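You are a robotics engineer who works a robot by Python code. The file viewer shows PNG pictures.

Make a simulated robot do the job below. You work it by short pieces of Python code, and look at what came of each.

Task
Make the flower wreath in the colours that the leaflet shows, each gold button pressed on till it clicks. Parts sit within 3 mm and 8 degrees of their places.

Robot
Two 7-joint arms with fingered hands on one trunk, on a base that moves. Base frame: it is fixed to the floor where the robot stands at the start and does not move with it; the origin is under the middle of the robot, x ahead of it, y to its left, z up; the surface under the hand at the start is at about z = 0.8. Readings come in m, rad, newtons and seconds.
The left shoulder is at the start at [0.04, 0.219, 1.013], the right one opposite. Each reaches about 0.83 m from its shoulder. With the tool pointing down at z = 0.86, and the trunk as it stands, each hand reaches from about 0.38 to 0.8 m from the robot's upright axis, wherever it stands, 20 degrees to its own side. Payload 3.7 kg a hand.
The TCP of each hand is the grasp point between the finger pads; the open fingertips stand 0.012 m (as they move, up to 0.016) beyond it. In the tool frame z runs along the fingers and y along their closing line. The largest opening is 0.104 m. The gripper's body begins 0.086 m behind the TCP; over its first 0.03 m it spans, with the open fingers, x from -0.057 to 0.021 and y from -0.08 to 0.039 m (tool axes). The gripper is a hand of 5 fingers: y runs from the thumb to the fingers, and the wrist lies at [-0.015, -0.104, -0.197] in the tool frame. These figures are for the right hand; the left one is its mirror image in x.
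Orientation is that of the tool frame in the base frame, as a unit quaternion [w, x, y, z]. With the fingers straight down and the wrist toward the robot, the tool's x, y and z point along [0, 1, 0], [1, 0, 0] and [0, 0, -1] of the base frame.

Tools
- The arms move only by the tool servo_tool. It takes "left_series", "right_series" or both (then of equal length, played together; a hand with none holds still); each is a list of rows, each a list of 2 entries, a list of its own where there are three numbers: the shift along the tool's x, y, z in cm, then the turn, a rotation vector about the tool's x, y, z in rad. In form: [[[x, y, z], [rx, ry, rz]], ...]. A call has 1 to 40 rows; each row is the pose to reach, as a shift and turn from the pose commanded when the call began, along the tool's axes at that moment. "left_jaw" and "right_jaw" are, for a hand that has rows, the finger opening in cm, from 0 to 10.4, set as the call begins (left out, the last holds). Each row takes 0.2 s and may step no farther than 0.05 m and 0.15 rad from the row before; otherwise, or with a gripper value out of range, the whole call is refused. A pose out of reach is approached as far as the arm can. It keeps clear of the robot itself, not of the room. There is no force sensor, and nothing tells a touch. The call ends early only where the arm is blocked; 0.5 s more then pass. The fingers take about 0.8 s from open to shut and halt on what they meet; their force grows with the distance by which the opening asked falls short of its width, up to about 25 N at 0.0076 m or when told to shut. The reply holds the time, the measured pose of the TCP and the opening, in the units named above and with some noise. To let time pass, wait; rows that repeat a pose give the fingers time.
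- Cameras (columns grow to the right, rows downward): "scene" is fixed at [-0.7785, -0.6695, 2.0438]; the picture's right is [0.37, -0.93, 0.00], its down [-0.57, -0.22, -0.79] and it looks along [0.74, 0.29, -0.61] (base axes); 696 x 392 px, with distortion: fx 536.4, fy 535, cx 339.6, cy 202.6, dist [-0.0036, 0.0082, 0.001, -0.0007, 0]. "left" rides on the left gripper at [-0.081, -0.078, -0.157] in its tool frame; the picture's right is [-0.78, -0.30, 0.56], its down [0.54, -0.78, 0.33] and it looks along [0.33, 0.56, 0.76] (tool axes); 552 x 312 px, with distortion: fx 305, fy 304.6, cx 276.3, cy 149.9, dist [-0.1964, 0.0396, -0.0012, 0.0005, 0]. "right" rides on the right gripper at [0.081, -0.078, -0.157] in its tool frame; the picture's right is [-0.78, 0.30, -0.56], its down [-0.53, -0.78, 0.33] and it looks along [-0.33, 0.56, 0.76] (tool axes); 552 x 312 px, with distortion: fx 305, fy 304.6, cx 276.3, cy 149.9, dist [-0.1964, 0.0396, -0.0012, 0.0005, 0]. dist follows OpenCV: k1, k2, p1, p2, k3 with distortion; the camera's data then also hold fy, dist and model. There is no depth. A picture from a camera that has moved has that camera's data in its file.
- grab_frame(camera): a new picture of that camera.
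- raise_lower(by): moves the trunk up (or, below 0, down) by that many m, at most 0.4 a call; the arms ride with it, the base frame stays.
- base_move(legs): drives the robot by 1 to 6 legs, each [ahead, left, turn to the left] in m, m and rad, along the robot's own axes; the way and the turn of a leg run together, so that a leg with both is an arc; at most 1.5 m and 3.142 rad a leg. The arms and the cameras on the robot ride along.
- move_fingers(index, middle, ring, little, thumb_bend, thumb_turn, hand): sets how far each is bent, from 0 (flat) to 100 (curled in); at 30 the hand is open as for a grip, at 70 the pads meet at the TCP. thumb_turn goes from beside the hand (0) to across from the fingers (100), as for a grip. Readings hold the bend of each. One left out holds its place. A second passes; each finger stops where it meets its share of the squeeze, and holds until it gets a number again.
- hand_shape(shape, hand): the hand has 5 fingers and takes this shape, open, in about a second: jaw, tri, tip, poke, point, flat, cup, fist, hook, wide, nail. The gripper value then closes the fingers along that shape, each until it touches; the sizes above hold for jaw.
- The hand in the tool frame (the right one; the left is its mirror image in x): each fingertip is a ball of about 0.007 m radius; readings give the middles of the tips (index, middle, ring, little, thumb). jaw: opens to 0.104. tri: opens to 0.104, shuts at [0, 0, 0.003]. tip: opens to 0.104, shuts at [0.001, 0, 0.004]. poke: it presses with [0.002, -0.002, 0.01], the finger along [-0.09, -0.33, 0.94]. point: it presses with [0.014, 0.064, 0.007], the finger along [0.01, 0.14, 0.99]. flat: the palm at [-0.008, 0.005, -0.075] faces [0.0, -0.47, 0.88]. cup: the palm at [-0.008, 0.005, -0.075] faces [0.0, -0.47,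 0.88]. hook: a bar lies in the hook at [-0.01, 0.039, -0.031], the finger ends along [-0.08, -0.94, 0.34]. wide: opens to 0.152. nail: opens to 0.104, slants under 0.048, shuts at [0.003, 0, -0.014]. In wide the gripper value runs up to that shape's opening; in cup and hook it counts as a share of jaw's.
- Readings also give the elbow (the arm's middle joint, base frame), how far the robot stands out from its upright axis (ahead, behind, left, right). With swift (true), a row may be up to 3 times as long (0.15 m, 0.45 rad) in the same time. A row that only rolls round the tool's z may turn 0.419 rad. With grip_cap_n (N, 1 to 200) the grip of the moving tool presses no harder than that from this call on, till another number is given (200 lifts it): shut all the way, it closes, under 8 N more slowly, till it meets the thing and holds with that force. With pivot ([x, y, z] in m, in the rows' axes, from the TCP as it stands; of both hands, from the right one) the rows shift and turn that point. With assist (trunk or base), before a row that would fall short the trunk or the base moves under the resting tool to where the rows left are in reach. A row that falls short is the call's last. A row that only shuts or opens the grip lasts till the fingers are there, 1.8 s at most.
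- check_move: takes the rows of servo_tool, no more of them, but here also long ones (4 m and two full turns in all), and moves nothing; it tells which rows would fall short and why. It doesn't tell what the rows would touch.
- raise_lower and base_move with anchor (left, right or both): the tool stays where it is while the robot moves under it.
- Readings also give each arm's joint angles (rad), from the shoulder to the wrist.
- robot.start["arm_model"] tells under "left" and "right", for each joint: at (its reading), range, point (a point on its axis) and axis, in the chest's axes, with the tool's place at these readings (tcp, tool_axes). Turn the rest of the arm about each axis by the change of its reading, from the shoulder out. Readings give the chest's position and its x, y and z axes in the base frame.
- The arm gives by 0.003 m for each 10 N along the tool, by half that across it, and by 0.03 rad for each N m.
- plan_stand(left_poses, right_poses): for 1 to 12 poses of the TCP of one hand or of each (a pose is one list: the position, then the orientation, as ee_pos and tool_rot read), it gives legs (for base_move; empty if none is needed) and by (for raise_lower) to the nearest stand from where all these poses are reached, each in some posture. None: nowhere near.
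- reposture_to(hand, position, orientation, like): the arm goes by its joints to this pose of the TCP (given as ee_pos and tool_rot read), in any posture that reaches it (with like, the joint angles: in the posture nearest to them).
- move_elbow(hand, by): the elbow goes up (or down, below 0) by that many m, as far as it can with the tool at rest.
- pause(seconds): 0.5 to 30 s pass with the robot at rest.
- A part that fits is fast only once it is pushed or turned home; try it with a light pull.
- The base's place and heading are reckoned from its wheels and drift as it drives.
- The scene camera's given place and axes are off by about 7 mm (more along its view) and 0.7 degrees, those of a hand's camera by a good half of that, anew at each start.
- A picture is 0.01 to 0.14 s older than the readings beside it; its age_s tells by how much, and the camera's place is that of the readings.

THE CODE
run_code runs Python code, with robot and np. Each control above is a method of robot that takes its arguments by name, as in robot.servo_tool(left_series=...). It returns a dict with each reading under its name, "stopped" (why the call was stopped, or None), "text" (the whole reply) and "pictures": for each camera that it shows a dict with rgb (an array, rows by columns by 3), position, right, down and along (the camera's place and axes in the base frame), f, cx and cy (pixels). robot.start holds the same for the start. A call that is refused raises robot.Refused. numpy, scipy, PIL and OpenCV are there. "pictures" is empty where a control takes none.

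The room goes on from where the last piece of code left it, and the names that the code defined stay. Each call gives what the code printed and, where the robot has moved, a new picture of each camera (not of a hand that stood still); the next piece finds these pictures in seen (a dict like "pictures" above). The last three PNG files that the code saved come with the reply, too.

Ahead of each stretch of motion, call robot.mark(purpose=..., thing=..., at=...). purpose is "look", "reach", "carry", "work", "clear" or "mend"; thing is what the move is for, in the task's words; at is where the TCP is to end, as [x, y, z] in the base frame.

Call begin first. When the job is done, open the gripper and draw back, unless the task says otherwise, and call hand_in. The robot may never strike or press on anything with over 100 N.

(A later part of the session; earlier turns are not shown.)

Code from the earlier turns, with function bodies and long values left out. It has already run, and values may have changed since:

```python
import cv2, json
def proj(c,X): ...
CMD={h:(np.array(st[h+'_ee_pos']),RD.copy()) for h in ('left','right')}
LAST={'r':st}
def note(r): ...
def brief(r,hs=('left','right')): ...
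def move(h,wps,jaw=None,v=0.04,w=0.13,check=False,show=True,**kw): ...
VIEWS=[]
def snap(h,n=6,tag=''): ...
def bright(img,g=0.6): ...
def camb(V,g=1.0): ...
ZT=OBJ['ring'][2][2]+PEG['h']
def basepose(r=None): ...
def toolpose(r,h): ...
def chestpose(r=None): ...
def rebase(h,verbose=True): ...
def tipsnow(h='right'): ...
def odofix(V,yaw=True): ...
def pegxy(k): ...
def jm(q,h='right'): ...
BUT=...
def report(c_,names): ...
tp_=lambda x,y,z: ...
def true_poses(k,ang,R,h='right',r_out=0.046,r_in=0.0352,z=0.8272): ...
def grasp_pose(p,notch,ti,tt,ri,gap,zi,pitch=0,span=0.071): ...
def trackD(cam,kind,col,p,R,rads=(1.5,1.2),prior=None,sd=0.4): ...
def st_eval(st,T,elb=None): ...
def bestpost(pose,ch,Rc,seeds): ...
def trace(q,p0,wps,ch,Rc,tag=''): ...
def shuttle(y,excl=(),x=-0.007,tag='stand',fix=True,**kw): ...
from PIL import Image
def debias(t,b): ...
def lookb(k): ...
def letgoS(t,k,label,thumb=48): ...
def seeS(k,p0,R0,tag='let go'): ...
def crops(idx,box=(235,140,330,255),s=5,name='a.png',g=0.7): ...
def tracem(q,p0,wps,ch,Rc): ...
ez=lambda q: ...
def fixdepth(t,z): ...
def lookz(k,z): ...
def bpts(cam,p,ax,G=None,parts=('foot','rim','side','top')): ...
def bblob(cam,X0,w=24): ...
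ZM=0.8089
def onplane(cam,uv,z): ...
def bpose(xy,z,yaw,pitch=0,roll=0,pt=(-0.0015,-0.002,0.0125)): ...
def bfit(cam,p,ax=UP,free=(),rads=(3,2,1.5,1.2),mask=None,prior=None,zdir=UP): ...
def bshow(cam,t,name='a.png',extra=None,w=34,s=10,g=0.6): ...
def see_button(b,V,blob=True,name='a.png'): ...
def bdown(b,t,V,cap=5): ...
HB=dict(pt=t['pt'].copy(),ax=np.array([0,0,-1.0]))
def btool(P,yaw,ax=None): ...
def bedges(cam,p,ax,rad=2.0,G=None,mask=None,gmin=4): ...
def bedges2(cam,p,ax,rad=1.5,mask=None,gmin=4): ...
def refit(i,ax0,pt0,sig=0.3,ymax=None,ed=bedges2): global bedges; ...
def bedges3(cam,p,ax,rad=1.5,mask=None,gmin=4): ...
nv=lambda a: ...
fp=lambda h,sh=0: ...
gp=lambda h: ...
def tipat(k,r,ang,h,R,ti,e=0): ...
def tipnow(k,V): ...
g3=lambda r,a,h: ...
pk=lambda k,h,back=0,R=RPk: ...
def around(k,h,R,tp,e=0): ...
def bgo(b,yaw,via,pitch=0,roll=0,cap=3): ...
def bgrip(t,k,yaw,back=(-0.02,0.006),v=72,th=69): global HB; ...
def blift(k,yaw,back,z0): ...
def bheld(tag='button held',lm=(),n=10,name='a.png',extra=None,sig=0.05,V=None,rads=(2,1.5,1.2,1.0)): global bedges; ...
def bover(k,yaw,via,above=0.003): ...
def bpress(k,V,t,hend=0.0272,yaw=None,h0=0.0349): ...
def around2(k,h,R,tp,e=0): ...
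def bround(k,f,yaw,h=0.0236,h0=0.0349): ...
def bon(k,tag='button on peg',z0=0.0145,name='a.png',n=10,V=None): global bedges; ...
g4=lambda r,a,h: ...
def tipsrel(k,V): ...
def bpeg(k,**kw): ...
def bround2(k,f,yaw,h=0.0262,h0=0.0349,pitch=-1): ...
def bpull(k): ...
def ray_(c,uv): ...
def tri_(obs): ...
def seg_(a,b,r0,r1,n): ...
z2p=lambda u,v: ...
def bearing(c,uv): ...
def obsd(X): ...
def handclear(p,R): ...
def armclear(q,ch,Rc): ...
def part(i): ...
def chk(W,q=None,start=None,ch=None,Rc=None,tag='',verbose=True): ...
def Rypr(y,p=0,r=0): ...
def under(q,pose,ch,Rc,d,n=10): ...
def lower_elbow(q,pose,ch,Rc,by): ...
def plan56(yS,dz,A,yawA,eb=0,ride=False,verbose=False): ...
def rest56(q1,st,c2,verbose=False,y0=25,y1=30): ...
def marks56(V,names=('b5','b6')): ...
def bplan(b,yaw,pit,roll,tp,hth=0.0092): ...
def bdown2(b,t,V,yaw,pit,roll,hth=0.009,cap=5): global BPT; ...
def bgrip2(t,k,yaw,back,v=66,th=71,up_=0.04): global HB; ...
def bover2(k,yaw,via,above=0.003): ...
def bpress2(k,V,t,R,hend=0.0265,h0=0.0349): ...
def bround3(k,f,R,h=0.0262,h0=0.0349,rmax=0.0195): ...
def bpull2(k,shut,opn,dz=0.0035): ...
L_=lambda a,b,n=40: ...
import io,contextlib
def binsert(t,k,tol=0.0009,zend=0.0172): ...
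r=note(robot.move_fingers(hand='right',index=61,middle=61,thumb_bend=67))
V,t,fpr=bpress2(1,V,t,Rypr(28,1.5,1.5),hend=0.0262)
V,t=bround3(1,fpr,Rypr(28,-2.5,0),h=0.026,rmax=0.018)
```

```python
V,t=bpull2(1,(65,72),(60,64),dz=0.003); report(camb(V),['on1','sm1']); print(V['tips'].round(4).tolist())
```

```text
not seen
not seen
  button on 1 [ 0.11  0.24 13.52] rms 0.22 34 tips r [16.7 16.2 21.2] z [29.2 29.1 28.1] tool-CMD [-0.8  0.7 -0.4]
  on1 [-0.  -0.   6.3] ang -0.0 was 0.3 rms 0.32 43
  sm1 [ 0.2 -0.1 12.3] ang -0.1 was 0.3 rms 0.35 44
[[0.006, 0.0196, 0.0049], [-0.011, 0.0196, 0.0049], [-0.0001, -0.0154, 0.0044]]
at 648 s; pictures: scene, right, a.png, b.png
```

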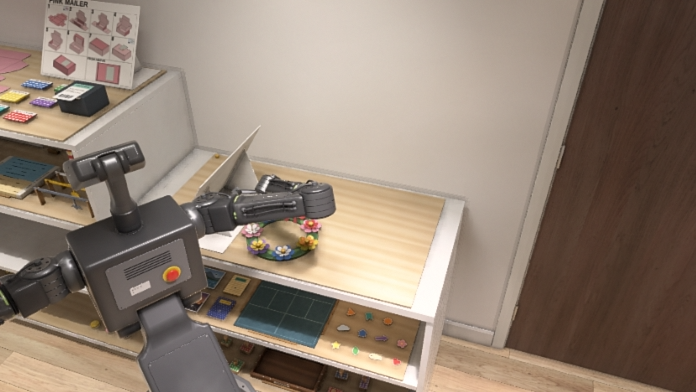

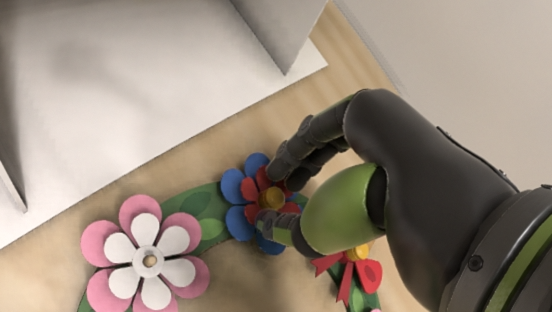

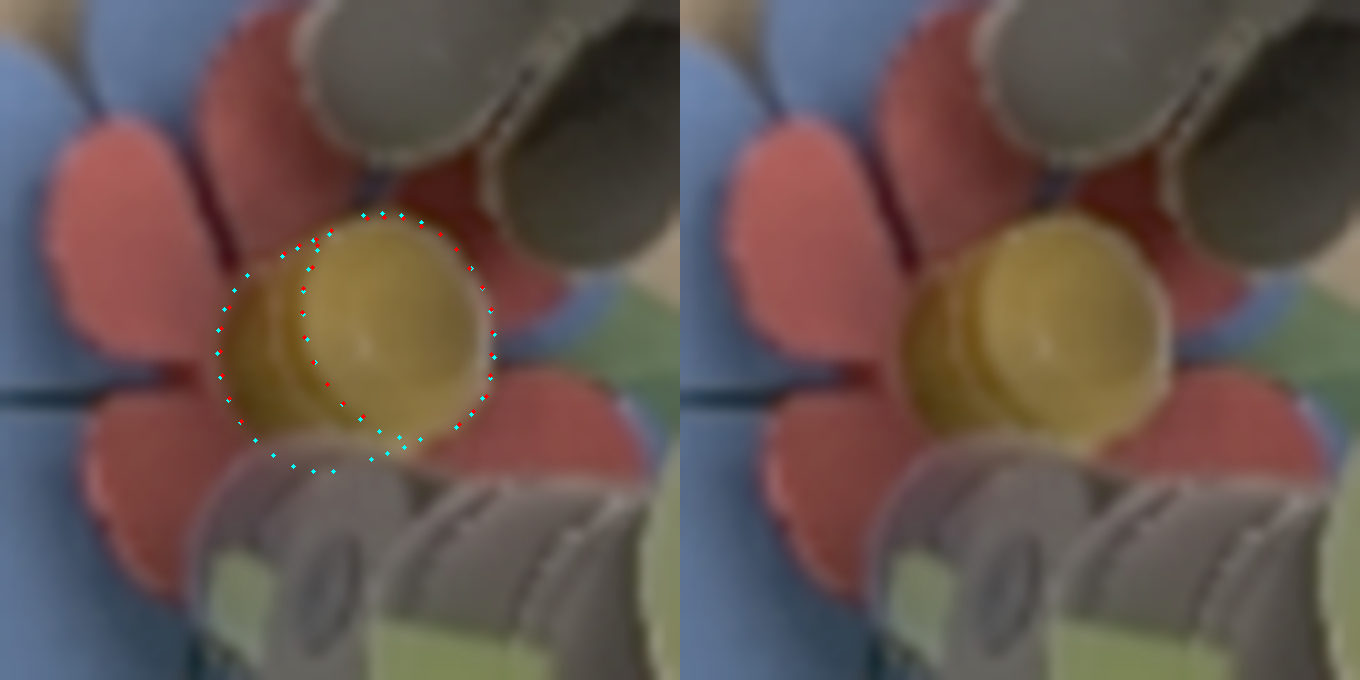

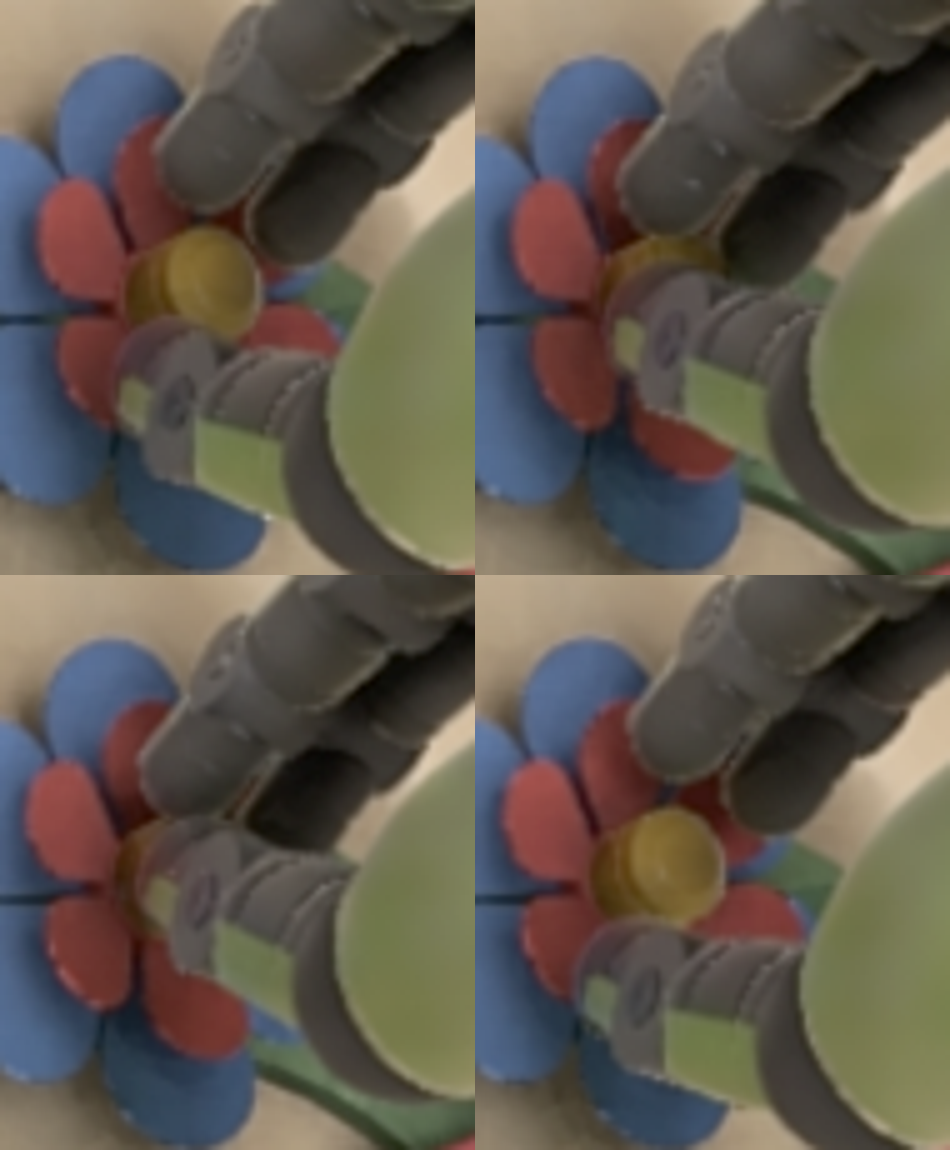

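```python
ch,Rc=chestpose(); b0=basepose(); p_,R_=CMD['right']; tp=tipsnow()[[0,1,4]]; print(LAST['r']['trunk travel left (down, up)'],b0)
U=(p_+[0.02,-0.005,0.03],Rypr(24,-3,0)); qU,_=chk([(p_+[0,0,0.012],R_),U],tag='rise')
dzT=0.125; cU=ch+[0,0,dzT]; U2=(U[0]+[0,0,dzT],U[1])
for TRx,yawT in ((0.62,20),(0.66,20)):
    TR=(np.array([TRx,0.16,1.115]),Rypr(yawT,-4,0)); qT,_=chk([TR],qU,U2,cU,Rc,'cross')
    d=np.array([-0.004,0.468-b0[1],0]); cS=cU+d; st=(TR[0]+d,TR[1])
    print('   ride',min(handclear(TR[0]+d*s_,TR[1])[0] for s_ in np.linspace(0,1,30)),min(armclear(qT,cU+d*s_,Rc) for s_ in np.linspace(0,1,30)))
    for yaw in (10,20,30):
        with contextlib.redirect_stdout(io.StringIO()): pt_,G7=bplan('b7',yaw,-4,-2,tp,0.009)
        W=[(np.array([0.76,0.49,0.96]),G7[1]),(G7[0]+[-0.02,-0.005,0.035],G7[1]),(G7[0]+[-0.002,0,0.018],G7[1]),G7]
        chk(W,qT,st,cS,Rc,'b7 %d'%yaw)
```

```text
[-0.329, 0.143] [-0.0002  0.2054  1.012 ]
   rise 0 [0.534 0.124 0.863] e0.0000 L70(cam) W335 A100 body59 jm0.06 dq0.07 [ 1.24  2.37 -1.61  2.45  0.92 -0.72  0.97] [ 0.3  -0.18  1.16]
   rise 1 [0.554 0.119 0.881] e0.0000 L60(cam) W319 A100 body59 jm0.08 dq0.04 [ 1.23  2.36 -1.52  2.41  1.   -0.77  0.98] [ 0.3  -0.18  1.16]
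   cross 0 [0.62  0.16  1.115] e0.0000 L68(idx/mid) W254 A136 body59 jm0.13 dq0.08 [ 1.13  2.15 -1.01  2.17  1.34 -1.09  0.88] [ 0.36 -0.15  1.29]
   ride 0.02913136573206805 0.1180824933073841
   b7 10 0 [0.76 0.49 0.96] e0.0000 L139(ring/lit) W57 A79 body59 jm0.38 dq0.07 [ 0.97  1.58 -1.18  1.59  0.91 -0.97  1.12] [0.48 0.23 1.21]
   b7 10 1 [0.824 0.524 0.858] e0.0000 L133(thumb) W23 A43 body59 jm0.98 dq0.10 [ 0.92  1.24 -1.23  1.06  0.88 -0.74  1.  ] [0.5  0.31 1.15]
   b7 10 2 [0.842 0.529 0.841] e0.0001 L140(thumb) W18 A49 body59 jm0.84 dq0.10 [ 0.93  1.15 -1.23  0.88  0.94 -0.68  0.89] [0.51 0.34 1.13]
   b7 10 3 [0.844 0.529 0.823] e0.0001 L137(thumb) W18 A61 body59 jm0.77 dq0.07 [ 0.91  1.1  -1.24  0.8   0.95 -0.64  0.87] [0.5  0.35 1.12]
   b7 20 0 [0.76 0.49 0.96] e0.0000 L140(thumb) W77 A82 body59 jm0.38 dq0.07 [ 0.98  1.62 -1.22  1.57  1.01 -0.82  0.9 ] [0.47 0.22 1.22]
   b7 20 1 [0.823 0.523 0.858] e0.0001 L129(thumb) W41 A44 body59 jm0.99 dq0.10 [ 0.93  1.28 -1.28  1.05  1.05 -0.6   0.74] [0.5  0.3  1.15]
   b7 20 2 [0.841 0.528 0.841] e0.0001 L135(thumb) W22 A46 body59 jm0.82 dq0.10 [ 0.94  1.18 -1.27  0.86  1.15 -0.56  0.59] [0.51 0.33 1.14]
   b7 20 3 [0.843 0.528 0.823] e0.0001 L131(thumb) W20 A56 body59 jm0.75 dq0.08 [ 0.92  1.13 -1.27  0.78  1.18 -0.52  0.55] [0.5  0.34 1.13]
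   b7 30 0 [0.76 0.49 0.96] e0.0000 L137(thumb) W98 A81 body59 jm0.38 dq0.07 [ 1.    1.64 -1.25  1.53  1.19 -0.69  0.62] [0.47 0.21 1.22]
   b7 30 1 [0.823 0.522 0.858] e0.0001 L126(thumb) W37 A44 body59 jm0.96 dq0.10 [ 0.94  1.29 -1.3   1.    1.34 -0.5   0.35] [0.5  0.3  1.16]
   b7 30 2 [0.841 0.527 0.841] e0.0000 L124(wrist) W19 A46 body59 jm0.76 dq0.11 [ 0.93  1.18 -1.28  0.8   1.48 -0.49  0.15] [0.5  0.33 1.14]
   b7 30 3 [0.843 0.527 0.823] e0.0000 L115(wrist) W17 A55 body59 jm0.68 dq0.08 [ 0.91  1.13 -1.26  0.71  1.54 -0.46  0.07] [0.5  0.34 1.13]
   cross 0 [0.66  0.16  1.115] e0.0000 L69(idx/mid) W214 A135 body59 jm0.14 dq0.07 [ 1.12  2.07 -1.01  2.01  1.34 -1.08  0.79] [ 0.39 -0.13  1.28]
   ride 0.02904114440076397 0.11351821451486274
   b7 10 0 [0.76 0.49 0.96] e0.0000 L139(ring/lit) W57 A79 body59 jm0.52 dq0.06 [ 0.96  1.58 -1.18  1.59  0.91 -0.97  1.12] [0.48 0.23 1.21]
   b7 10 1 [0.824 0.524 0.858] e0.0000 L133(thumb) W23 A43 body59 jm0.98 dq0.10 [ 0.92  1.24 -1.23  1.06  0.88 -0.74  1.  ] [0.5  0.31 1.15]
   b7 10 2 [0.842 0.529 0.841] e0.0001 L140(thumb) W18 A49 body59 jm0.84 dq0.10 [ 0.93  1.15 -1.23  0.88  0.93 -0.68  0.89] [0.51 0.34 1.13]
   b7 10 3 [0.844 0.529 0.823] e0.0001 L137(thumb) W18 A61 body59 jm0.77 dq0.07 [ 0.91  1.1  -1.24  0.8   0.95 -0.64  0.87] [0.5  0.35 1.12]
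   b7 20 0 [0.76 0.49 0.96] e0.0000 L140(thumb) W77 A82 body59 jm0.53 dq0.06 [ 0.98  1.62 -1.22  1.57  1.01 -0.82  0.9 ] [0.47 0.22 1.22]
   b7 20 1 [0.823 0.523 0.858] e0.0001 L129(thumb) W41 A43 body59 jm0.99 dq0.10 [ 0.93  1.28 -1.27  1.05  1.05 -0.6   0.74] [0.5  0.3  1.15]
   b7 20 2 [0.841 0.528 0.841] e0.0001 L135(thumb) W22 A46 body59 jm0.82 dq0.10 [ 0.94  1.18 -1.27  0.86  1.15 -0.56  0.59] [0.51 0.33 1.14]
   b7 20 3 [0.843 0.528 0.823] e0.0001 L131(thumb) W20 A56 body59 jm0.75 dq0.08 [ 0.91  1.13 -1.27  0.78  1.18 -0.52  0.55] [0.5  0.34 1.13]
   b7 30 0 [0.76 0.49 0.96] e0.0000 L137(thumb) W98 A81 body59 jm0.53 dq0.07 [ 0.99  1.64 -1.25  1.53  1.19 -0.69  0.62] [0.47 0.21 1.22]
   b7 30 1 [0.823 0.522 0.858] e0.0001 L126(thumb) W37 A43 body59 jm0.96 dq0.10 [ 0.93  1.29 -1.3   1.    1.34 -0.5   0.35] [0.5  0.3  1.16]
   b7 30 2 [0.841 0.527 0.841] e0.0000 L124(wrist) W19 A46 body59 jm0.76 dq0.11 [ 0.93  1.18 -1.28  0.8   1.47 -0.49  0.15] [0.5  0.33 1.14]
   b7 30 3 [0.843 0.527 0.823] e0.0000 L115(wrist) W17 A55 body59 jm0.68 dq0.08 [ 0.9   1.13 -1.26  0.71  1.54 -0.46  0.07] [0.5  0.34 1.13]
at 648 s; pictures: scene
```

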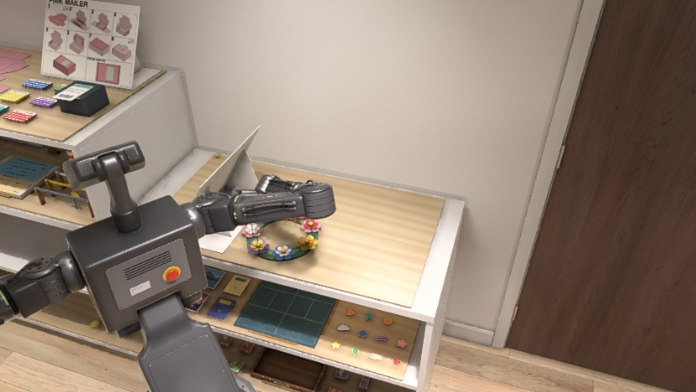

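```python
robot.mark(purpose='clear',thing='gold button',at=U[0].tolist())
r=move('right',[(p_+[0,0,0.012],R_),U],grip_cap_n=200,show=False)
V,t=bon(1,'risen',z0=0.0135,name=None); _,t=bon(0,V=V,z0=0.0135,name=None); report(camb(V),['on1','sm1','on0','on2','sm2'])
BPT,G7=bplan('b7',18,-4,-2,tp,0.009)
robot.mark(purpose='reach',thing='gold button',at=G7[0].tolist())
r=note(robot.raise_lower(by=0.125)); brief(r,('right',)); rebase('right'); rebase('left')
TR=(np.array([0.66,0.16,1.117]),Rypr(19,-4,-1)); q,w=chk([TR]); assert w['e']<0.001 and w['L']>0.03
r=move('right',[TR])
assert toolpose(r,'right')[0][2]>1.113
V=shuttle(0.46,x=-0.008,tag='stand b7'); print(basepose()); o=marks56(V,('b7',))
```

```text
button on 1 [ 0.13  0.31 13.7 ] rms 0.27 43 tips r [29.7 36.4 12. ] z [58.2 58.1 57.2] tool-CMD [-1.1  0.5 -1.3]
not seen
  on1 [ 0.2 -0.   6.4] ang 0.1 was 0.3 rms 0.3 62
  sm1 [ 0.3 -0.2 12.4] ang 0.1 was 0.3 rms 0.25 91
  on0 [ 1.5 -0.7 12. ] ang 2.9 was 3.4 rms 0.6 53
  on2 [0.  0.6 6.4] ang 3.3 was 3.3 rms 0.21 49
  sm2 [ 0.   0.4 12.4] ang 3.0 was 3.0 rms 0.24 94
  pt [-1.8  2.9 14.8] radii 18.0 19.3 tip heights [10.7 11.3  9. ]
t 651.2 stopped None base [-0.0002, 0.2054, 1.012] chest [-0.0016, 0.2045, 1.2148]
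  right [0.55446966 0.11888246 1.0063    ] err mm [  0.6  -0.6 125. ] rot err [ 0.002 -0.001  0.002] w 0.0214 elbow [0.3015, -0.1709, 1.2831] q [1.253, 2.365, -1.541, 2.412, 0.991, -0.771, 0.969]
right rebase n 9 res 0.0004 vs CMD [ -0.2  -0.2 124.5] [ 0.0008 -0.0004 -0.0001] vs measured [-0.8  0.4 -0.5] [-0.0011  0.0004 -0.0019]
left rebase n 9 res 0.0004 vs CMD [  0.   -0.  125.8] [ 0.0002 -0.0012  0.    ] vs measured [ 1.1  3.  -0.1] [ 0.0013  0.001  -0.0005]
    0 [0.66  0.16  1.117] e0.0000 L70(idx/mid) W214 A135 body59 jm0.13 dq0.08 [ 1.14  2.06 -1.01  2.03  1.32 -1.12  0.81] [ 0.39 -0.13  1.28]
t 653.1 stopped None base [-0.0002, 0.2054, 1.012] chest [-0.0007, 0.205, 1.2151]
  right [0.66183238 0.15854472 1.1164    ] err mm [ 1.8 -1.5 -0.6] rot err [ 0.    -0.002 -0.001] w 0.0214 elbow [0.3877, -0.1273, 1.2822] q [1.138, 2.068, -1.011, 2.026, 1.319, -1.115, 0.806]
t 655.5 stopped None base [-0.0155, 0.4644, 1.022] chest [-0.0132, 0.4659, 1.2163]
  right [0.6519162 0.4241874 1.1173   ] err mm [ 6.8 -1.4  0.3] rot err [-0.    -0.002 -0.004] w 0.0214 elbow [0.3794, 0.1352, 1.2841] q [1.138, 2.068, -1.009, 2.026, 1.319, -1.115, 0.806]
right rebase n 9 res 0.0003 vs CMD [ 7.2 -2.7  0.6] [-0.     -0.0021 -0.0044] vs measured [ 0.4 -1.2  0.3] [ 0.     -0.0002 -0.0007]
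[-0.0155  0.4644  1.022 ]
b7 [190. 126.] [0.8483 0.534  0.8089] seen-known [0.3 7. ] rms 0.37 33
at 655 s; pictures: scene, right, left, a.png
```

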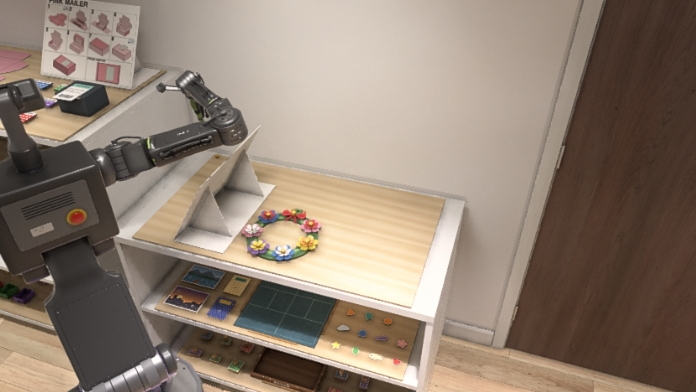

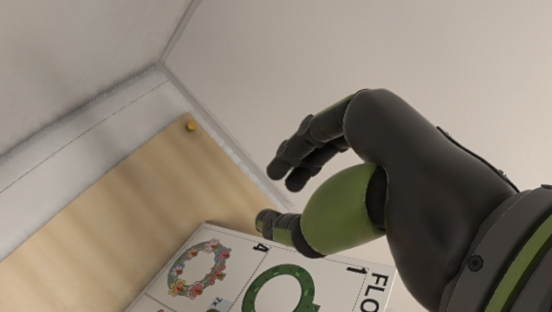

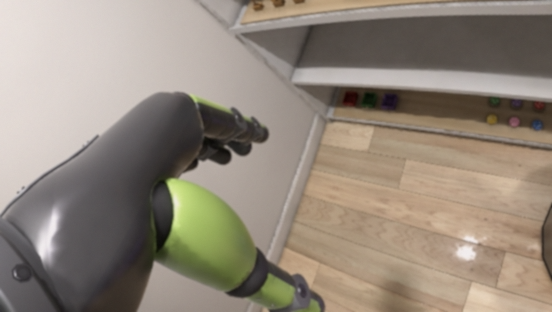

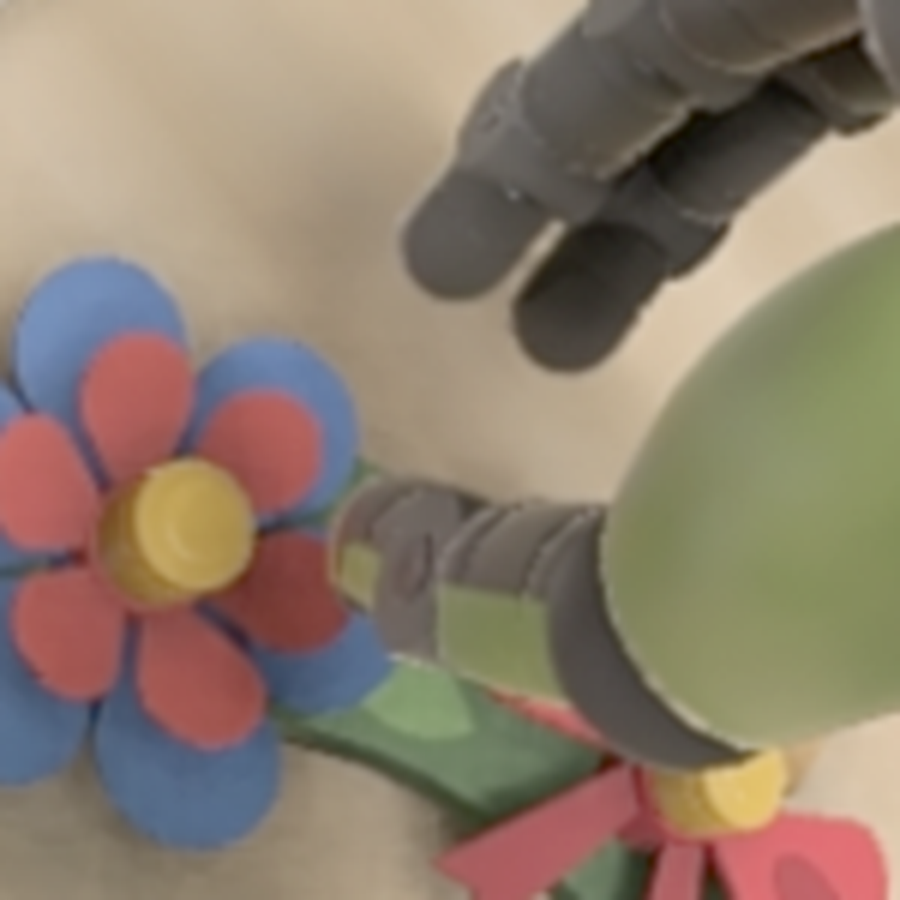

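```python
c=camb(V); oc=onplane(c,np.array([206.,221.]),0.813)[:2]-[0.743,0.391]; print('corner',oc*1000)
assert np.linalg.norm(oc-o['b7'])<0.008
V['d']=np.r_[-(o['b7']+oc)/2,0,0,0,0]; odofix(V,yaw=False); BUT['b7']=tuple(np.array(BUT['b7'])+o['b7']+V['d'][:2])
BPT,G7=bplan('b7',18,-4,-2,tp,0.009)
W=[(np.array([0.765,0.495,0.955]),G7[1]),(G7[0]+[-0.022,-0.006,0.04],G7[1],0.04),(G7[0]+[-0.003,-0.001,0.019],G7[1],0.02)]
q,w=chk(W+[G7]); assert w['e']<0.001 and w['W']>0.014 and w['A']>0.025 and w['q4']>0.55
r=move('right',W); V=snap('right',8,'b7 hover'); t=see_button('b7',V)
```

```text
corner [7.94909919 4.39772847]
Traceback (most recent call last):
  File "code478", line 2, in <module>
    assert np.linalg.norm(oc-o['b7'])<0.008
           ^^^^^^^^^^^^^^^^^^^^^^^^^^^^^^^^
AssertionError
at 655 s; pictures: none, as the robot has not moved
```

```python
c=camb(V); box=(140,50,300,240); a=np.array(Image.fromarray(np.uint8(np.clip(bright(c['rgb'],0.7),0,255))).crop(box).resize((160*7,190*7),Image.LANCZOS))
sh=np.r_[o['b7'],0]
for X in (L_((0.743,0.391,0.813),(0.748,0.2417,1.0724)),L_((0.743,0.391,0.813),(0.6,0.387,0.813)),np.array([[0.904-0.028*y,y,0.803] for y in np.linspace(0.3,0.65,40)])):
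    for u in proj(c,X+sh): cv2.circle(a,(int((u[0]-box[0]+.5)*7),int((u[1]-box[1]+.5)*7)),2,(0,255,255),-1)
Image.fromarray(a).save('a.png')
for i in (168,170,277):
    c_=camb(VIEWS[i]); bl=bblob(c_,np.r_[0.848,0.527,ZM+0.0065],w=14); print(i,onplane(c_,bl[0],ZM+0.0068).round(4))
```

```text
168 [0.8469 0.5266 0.8157]
170 [0.8452 0.5276 0.8157]
277 [0.846  0.528  0.8157]
at 655 s; pictures: a.png
```

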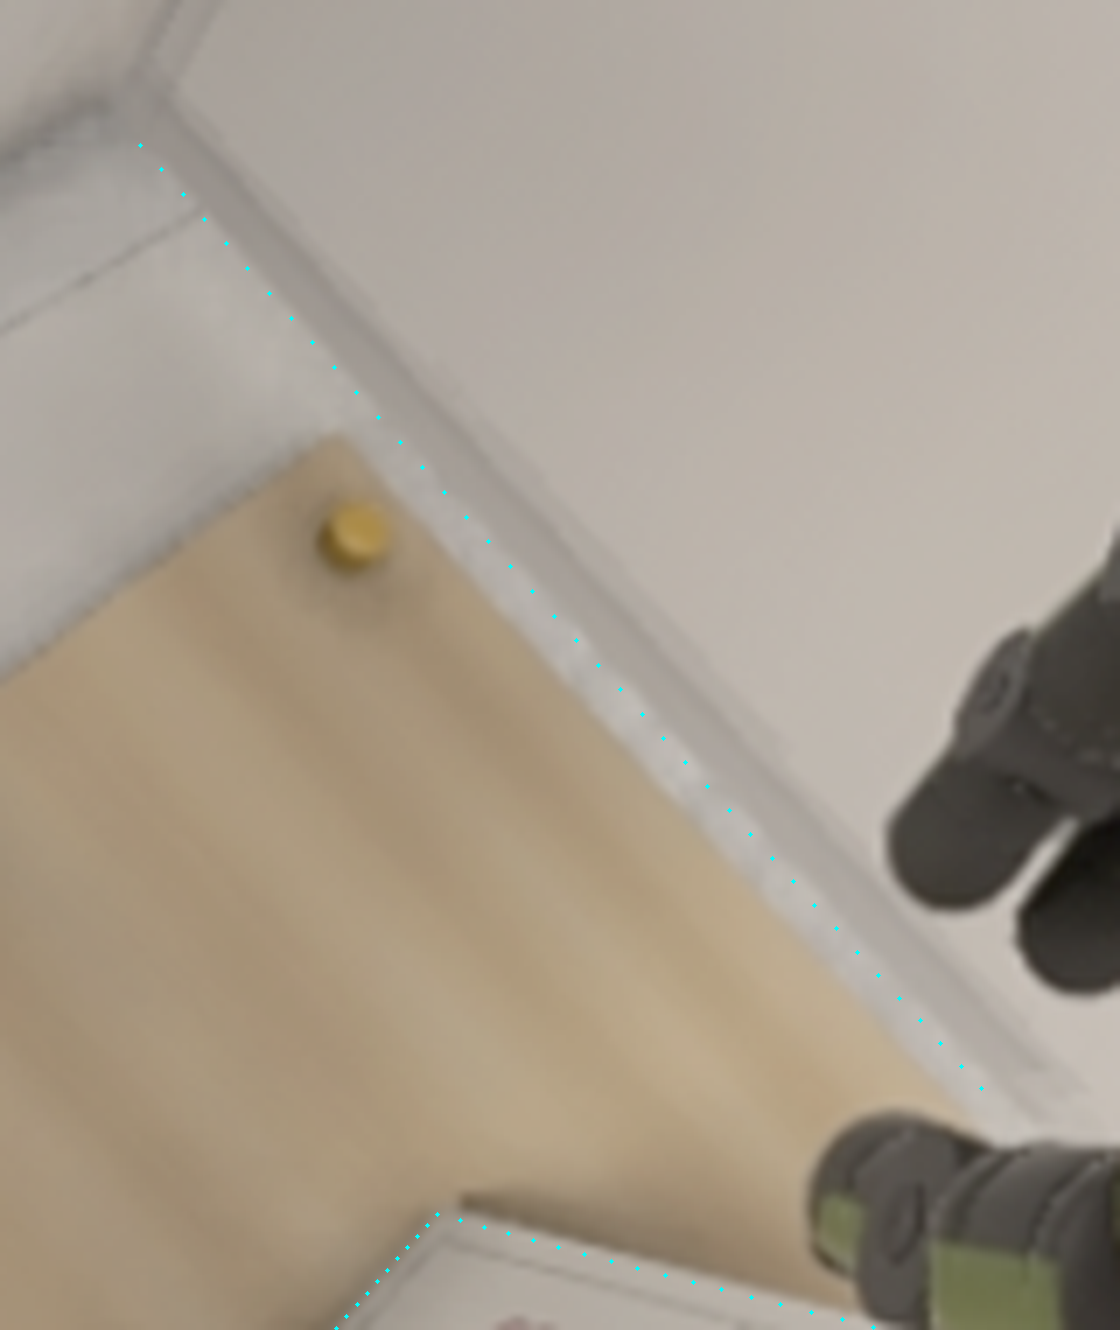

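```python
V['d']=np.r_[-0.002,-0.007,0,0,0,0]; odofix(V,yaw=False); BUT['b7']=(0.8463,0.527)
BPT,G7=bplan('b7',18,-4,-2,tp,0.009)
W=[(np.array([0.765,0.495,0.955]),G7[1]),(G7[0]+[-0.022,-0.006,0.04],G7[1],0.04),(G7[0]+[-0.003,-0.001,0.019],G7[1],0.02)]
q,w=chk(W+[G7]); assert w['e']<0.001 and w['W']>0.014 and w['A']>0.025 and w['q4']>0.55
r=move('right',W); V=snap('right',8,'b7 hover'); t=see_button('b7',V)
```

```text
ODO [ 0.0003 -0.0104  0.    ] -0.234
  pt [-1.8  2.9 14.8] radii 18.0 19.3 tip heights [10.7 11.3  9. ]
    0 [0.765 0.495 0.955] e0.0000 L142(thumb) W68 A78 body59 jm0.52 dq0.07 [ 0.99  1.56 -1.22  1.51  0.99 -0.85  0.93] [0.48 0.23 1.21]
    1 [0.82  0.522 0.863] e0.0001 L132(thumb) W41 A45 body59 jm1.00 dq0.19 [ 0.94  1.26 -1.27  1.04  1.02 -0.64  0.79] [0.5  0.3  1.15]
    2 [0.839 0.527 0.842] e0.0001 L135(thumb) W25 A48 body59 jm0.79 dq0.11 [ 0.95  1.15 -1.27  0.82  1.11 -0.58  0.64] [0.5  0.33 1.14]
    3 [0.842 0.528 0.823] e0.0000 L131(thumb) W22 A61 body59 jm0.69 dq0.10 [ 0.93  1.09 -1.27  0.73  1.15 -0.53  0.58] [0.5  0.35 1.12]
t 658.7 stopped None base [-0.0156, 0.4644, 1.022] chest [-0.0124, 0.4667, 1.2142]
  right [0.83945774 0.52501491 0.8413    ] err mm [ 0.6 -1.9 -1. ] rot err [ 0.001 -0.005  0.003] w 0.0214 elbow [0.5017, 0.3375, 1.1329] q [0.906, 1.162, -1.204, 0.85, 1.079, -0.585, 0.646]
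   b7 [0.8482 0.527  0.8089] moved [1.9 0. ] rms 0.58 42 in tool [-0.4  6.6 33. ] free z -8.6 T-CMD [ 0.4 -1.3 -1.1]
at 659 s; pictures: scene, right, a.png
```

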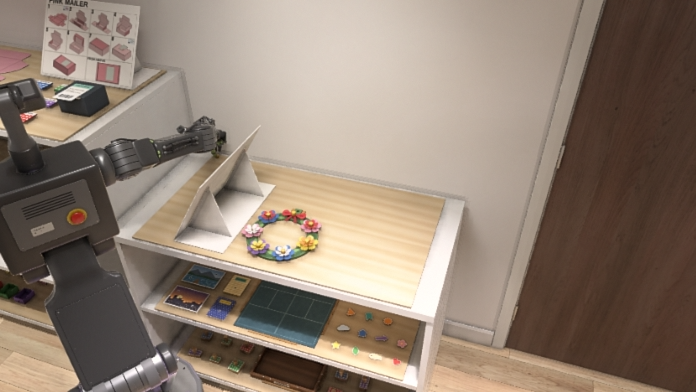

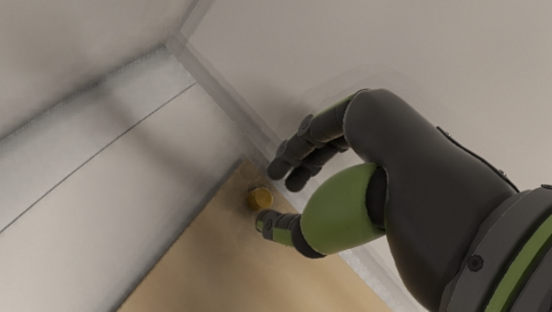

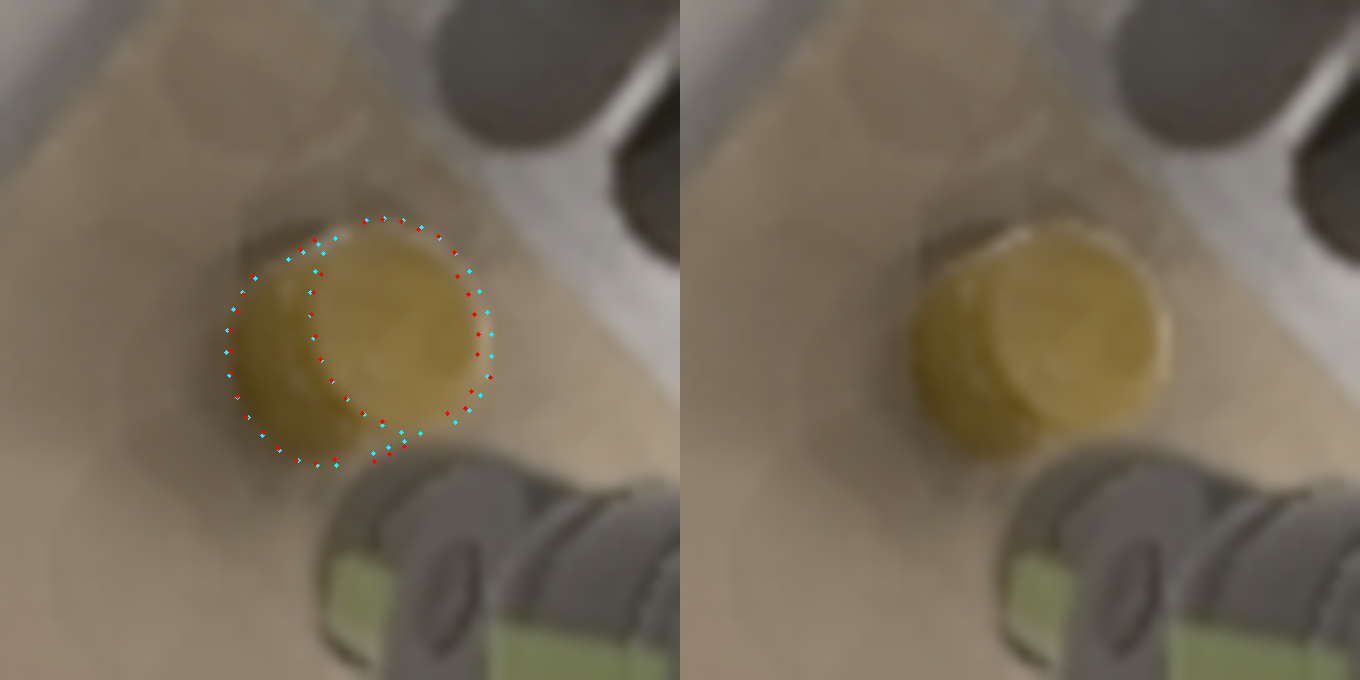

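```python
V,t=bdown2('b7',t,V,18,-2.5,-0.5,hth=0.0091)
```

```text
pt [-2.7  3.2 13.3] radii 18.2 19.4 tip heights [9.3 9.9 9.1]
    0 [0.843 0.53  0.829] e0.0001 L136(thumb) W19 A55 body59 jm0.67 dq0.08 [ 0.92  1.09 -1.18  0.7   1.21 -0.58  0.48] [0.5  0.35 1.12]
    1 [0.843 0.53  0.823] e0.0000 L134(thumb) W19 A63 body59 jm0.64 dq0.02 [ 0.91  1.07 -1.18  0.68  1.22 -0.56  0.46] [0.5  0.35 1.12]
   b7 [0.8482 0.5275 0.8089] moved [0.1 0.5] rms 0.77 26 in tool [-3.8  3.7 13.8] free z -14.6 T-CMD [-0.2  0.2 -0.6]
  tips r [18.  17.  20.4] h [ 9.7 10.7  9.8]
at 660 s; pictures: scene, right, a.png
```

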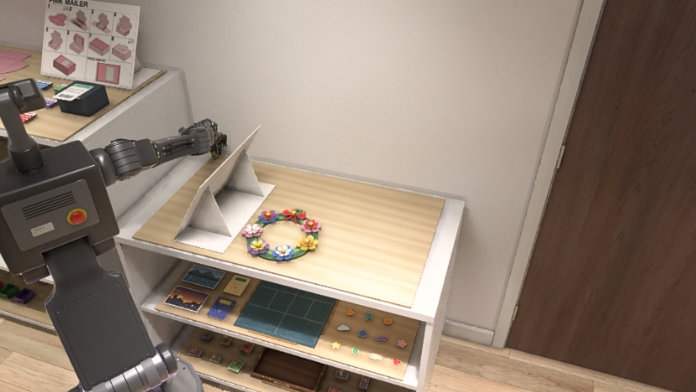

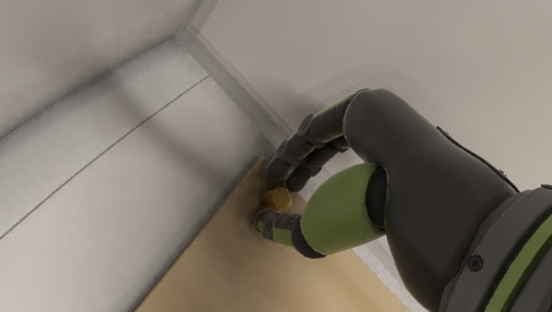

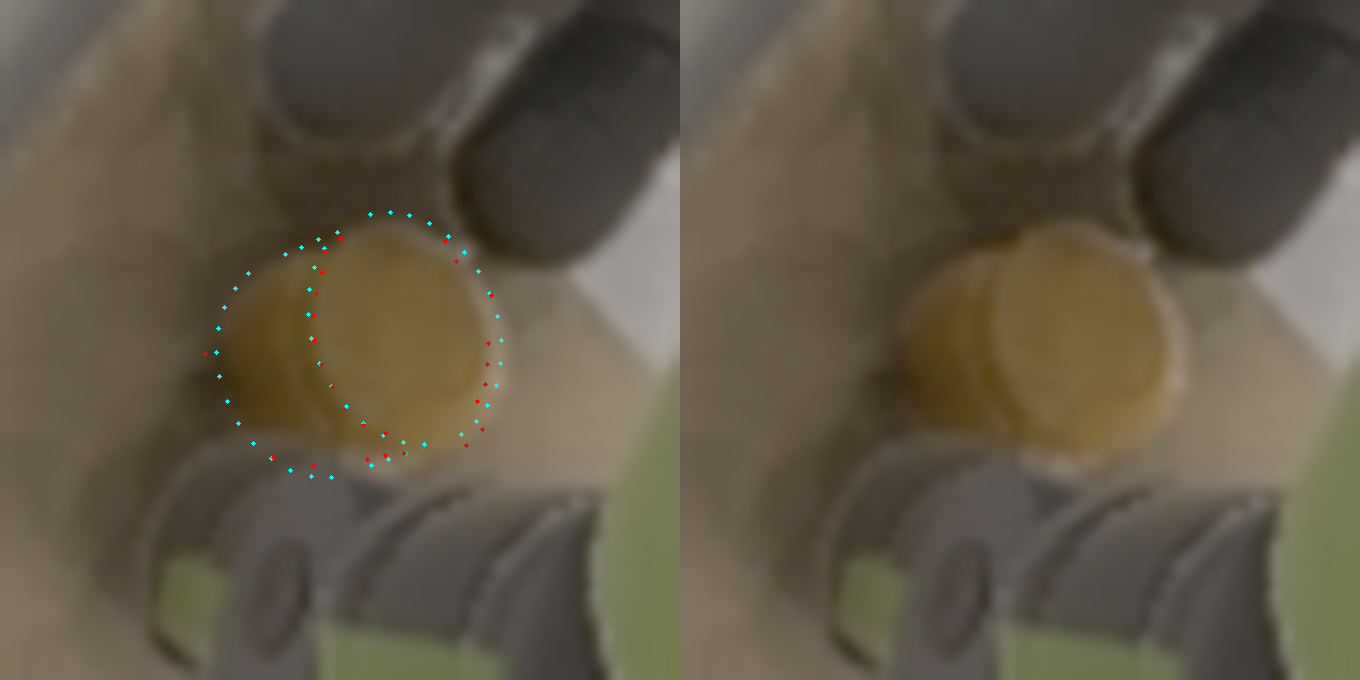

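```python
t['pt']=np.array([-0.0035,0.0036,0.0138])
V,t=bgrip2(t,2,25,None,v=66,th=70); print(t and t['shut']); crops([V['id']-1,V['id']],box=(248,172,298,222),s=12,name='a.png',g=0.55)
```

```text
in tool [-2.69  5.59 13.8 ] axis [ 0.031  0.027 -0.999] world [-0.028  0.034] rms 0.33 11 | tips r [13.1 14.6 13.4] h [ 8.9  8.2 10.1] [62.0, 61.0, 100.0, 100.0, 72.0, 100.0] t 660.8
    [[0.0053, 0.0164, 0.0055], [-0.0118, 0.0171, 0.0056], [0.0005, -0.0073, 0.0035]]
True
at 661 s; pictures: scene, right, b.png, a.png
```

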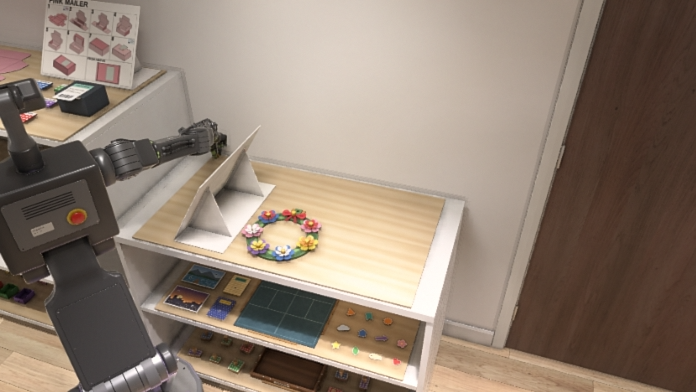

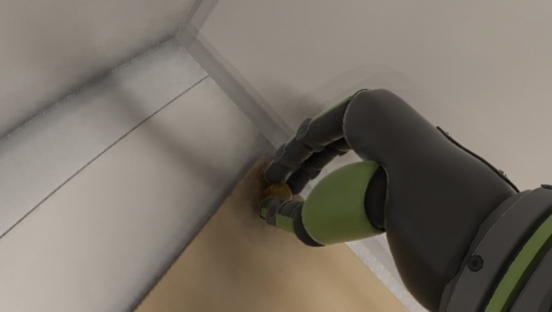

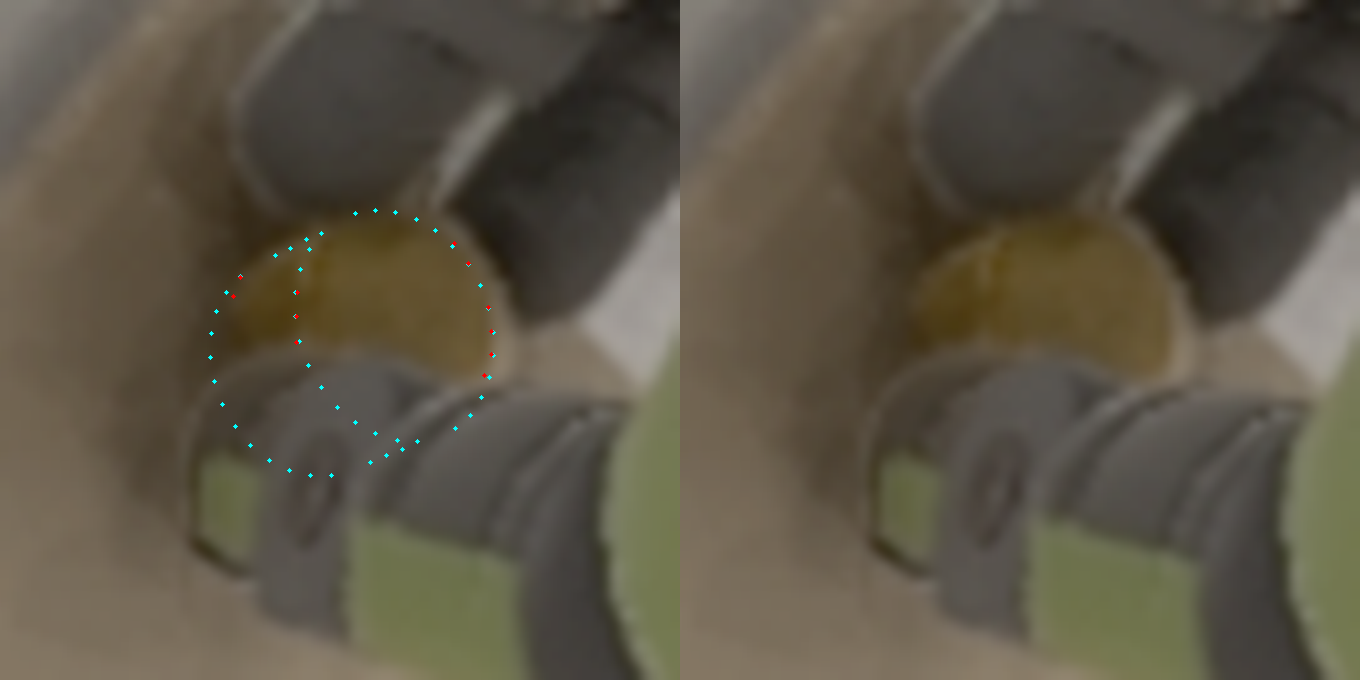

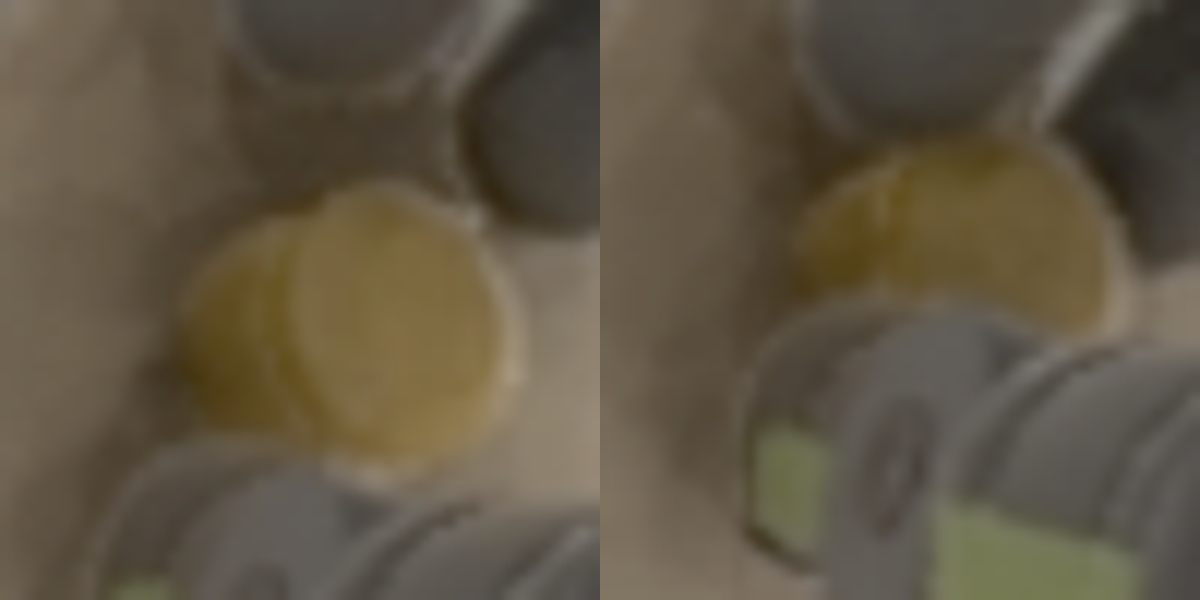

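```python
HB.update(pt=np.array([-0.0034,0.0058,0.0138]),ax=nv(np.array([-0.005,0.05,-1.0]))); z0=V['tips'][:,2]@[0.25,0.25,0.5]; p_,R_=CMD['right']; ch,Rc=chestpose(); b0=basepose(); print(b0)
TR=(np.array([0.60,0.43,1.12]),Rypr(26,-3,0))
WL=[(p_+[0,0,0.004],R_),(p_+[-0.004,-0.001,0.015],R_),(p_+[-0.025,-0.007,0.042],R_,0.03)]
W2=[(np.array([0.74,0.49,0.975]),Rypr(21,-3,0)),TR]
qT,w=chk(WL+W2)
for xs,ys in ((-0.02,0.06),(-0.04,0.10),(-0.06,0.14),(-0.08,0.16),(-0.04,0.16)):
    d=np.array([xs-b0[0],ys-b0[1],0]); st=(TR[0]+d,TR[1]); print((xs,ys),st[0].round(3),'ride',round(min(handclear(TR[0]+d*s_,TR[1])[0] for s_ in np.linspace(0,1,40)),3))
    for yaw in (25,35,45):
        tg=btool(np.r_[pegxy(2)[:2],ZT+0.003],yaw); q,w=chk([(tg[0]+[0.04,-0.025,0.09],tg[1]),(tg[0]+[0.005,-0.003,0.015],tg[1]),(tg[0]-[0.015,0.005,0.008],tg[1])],qT,st,ch+d,Rc,verbose=False)
        print('    ',yaw,{k:round(float(v),3) for k,v in w.items()},q.round(2),'end jm',jm(q).min().round(2))
```

```text
[-0.0156  0.4644  1.022 ]
    0 [0.843 0.53  0.827] e0.0001 L135(thumb) W19 A62 body59 jm0.66 dq0.01 [ 0.92  1.08 -1.18  0.69  1.21 -0.57  0.47] [0.5  0.35 1.12]
    1 [0.839 0.529 0.838] e0.0000 L138(thumb) W23 A55 body59 jm0.74 dq0.08 [ 0.92  1.13 -1.18  0.77  1.18 -0.6   0.53] [0.5  0.34 1.13]
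    2 [0.818 0.523 0.865] e0.0000 L133(thumb) W34 A41 body59 jm0.87 dq0.14 [ 0.91  1.26 -1.2   1.03  1.08 -0.66  0.72] [0.5  0.3  1.15]
    3 [0.74  0.49  0.975] e0.0000 L132(thumb) W48 A42 body59 jm0.89 dq0.11 [ 0.94  1.66 -1.15  1.62  1.08 -0.84  0.88] [0.47 0.21 1.23]
    4 [0.6  0.43 1.12] e0.0000 L147(ring/lit) W89 A98 body59 jm0.35 dq0.07 [ 1.09  2.16 -0.96  2.16  1.43 -1.05  0.77] [0.36 0.11 1.3 ]
(-0.02, 0.06) [0.596 0.026 1.12 ] ride 0.035
     25 {'e': 0.002, 'L': 0.044, 'W': 0.288, 'A': 0.099, 'body': 0.059, 'jm': 0.0, 'q4': 2.215} [ 0.74  1.39 -1.56  2.44  0.13 -1.42  1.97] end jm 0.07
     35 {'e': 0.0, 'L': 0.061, 'W': 0.287, 'A': 0.113, 'body': 0.059, 'jm': 0.01, 'q4': 2.212} [ 0.82  1.47 -1.68  2.44  0.07 -1.24  1.86] end jm 0.07
     45 {'e': 0.0, 'L': 0.06, 'W': 0.287, 'A': 0.123, 'body': 0.059, 'jm': 0.044, 'q4': 2.208} [ 0.92  1.54 -1.79  2.42  0.02 -1.04  1.74] end jm 0.09
(-0.04, 0.1) [0.576 0.066 1.12 ] ride 0.035
     25 {'e': 0.0, 'L': 0.044, 'W': 0.306, 'A': 0.099, 'body': 0.059, 'jm': 0.016, 'q4': 2.213} [ 0.88  1.55 -1.79  2.45  0.06 -1.26  2.  ] end jm 0.07
     35 {'e': 0.0, 'L': 0.061, 'W': 0.305, 'A': 0.113, 'body': 0.059, 'jm': 0.044, 'q4': 2.209} [ 1.02  1.63 -1.94  2.43 -0.01 -1.07  1.87] end jm 0.08
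     45 {'e': 0.0, 'L': 0.06, 'W': 0.305, 'A': 0.123, 'body': 0.059, 'jm': 0.088, 'q4': 2.205} [ 1.2   1.71 -2.11  2.4  -0.03 -0.86  1.7 ] end jm 0.11
(-0.06, 0.14) [0.556 0.106 1.12 ] ride 0.034
     25 {'e': 0.0, 'L': 0.044, 'W': 0.324, 'A': 0.099, 'body': 0.059, 'jm': 0.063, 'q4': 2.21} [ 1.11  1.73 -2.06  2.43 -0.01 -1.08  1.97] end jm 0.09
     35 {'e': 0.0, 'L': 0.061, 'W': 0.323, 'A': 0.113, 'body': 0.059, 'jm': 0.101, 'q4': 2.206} [ 1.34  1.84 -2.25  2.4  -0.03 -0.88  1.74] end jm 0.12
     45 {'e': 0.0, 'L': 0.06, 'W': 0.323, 'A': 0.123, 'body': 0.059, 'jm': 0.152, 'q4': 2.201} [ 1.54  1.97 -2.37  2.36  0.08 -0.68  1.39] end jm 0.16
(-0.08, 0.16) [0.536 0.126 1.12 ] ride 0.034
     25 {'e': 0.0, 'L': 0.044, 'W': 0.341, 'A': 0.099, 'body': 0.059, 'jm': 0.127, 'q4': 2.202} [ 1.26  1.84 -2.17  2.38  0.01 -0.96  1.87] end jm 0.14
     35 {'e': 0.0, 'L': 0.061, 'W': 0.341, 'A': 0.113, 'body': 0.059, 'jm': 0.17, 'q4': 2.198} [ 1.48  1.97 -2.32  2.34  0.06 -0.76  1.56] end jm 0.17
     45 {'e': 0.0, 'L': 0.06, 'W': 0.34, 'A': 0.123, 'body': 0.059, 'jm': 0.201, 'q4': 2.194} [ 1.61  2.08 -2.36  2.3   0.25 -0.58  1.16] end jm 0.2
(-0.04, 0.16) [0.576 0.126 1.12 ] ride 0.034
     25 {'e': 0.001, 'L': 0.044, 'W': 0.305, 'A': 0.099, 'body': 0.059, 'jm': 0.0, 'q4': 2.217} [ 1.28  1.8  -2.3   2.48 -0.1  -1.09  1.96] end jm 0.03
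     35 {'e': 0.0, 'L': 0.061, 'W': 0.305, 'A': 0.113, 'body': 0.059, 'jm': 0.04, 'q4': 2.213} [ 1.55  1.99 -2.47  2.45 -0.06 -0.87  1.6 ] end jm 0.06
     45 {'e': 0.0, 'L': 0.06, 'W': 0.304, 'A': 0.123, 'body': 0.059, 'jm': 0.081, 'q4': 2.208} [ 1.67  2.15 -2.48  2.41  0.13 -0.67  1.17] end jm 0.08
at 661 s; pictures: none, as the robot has not moved
```

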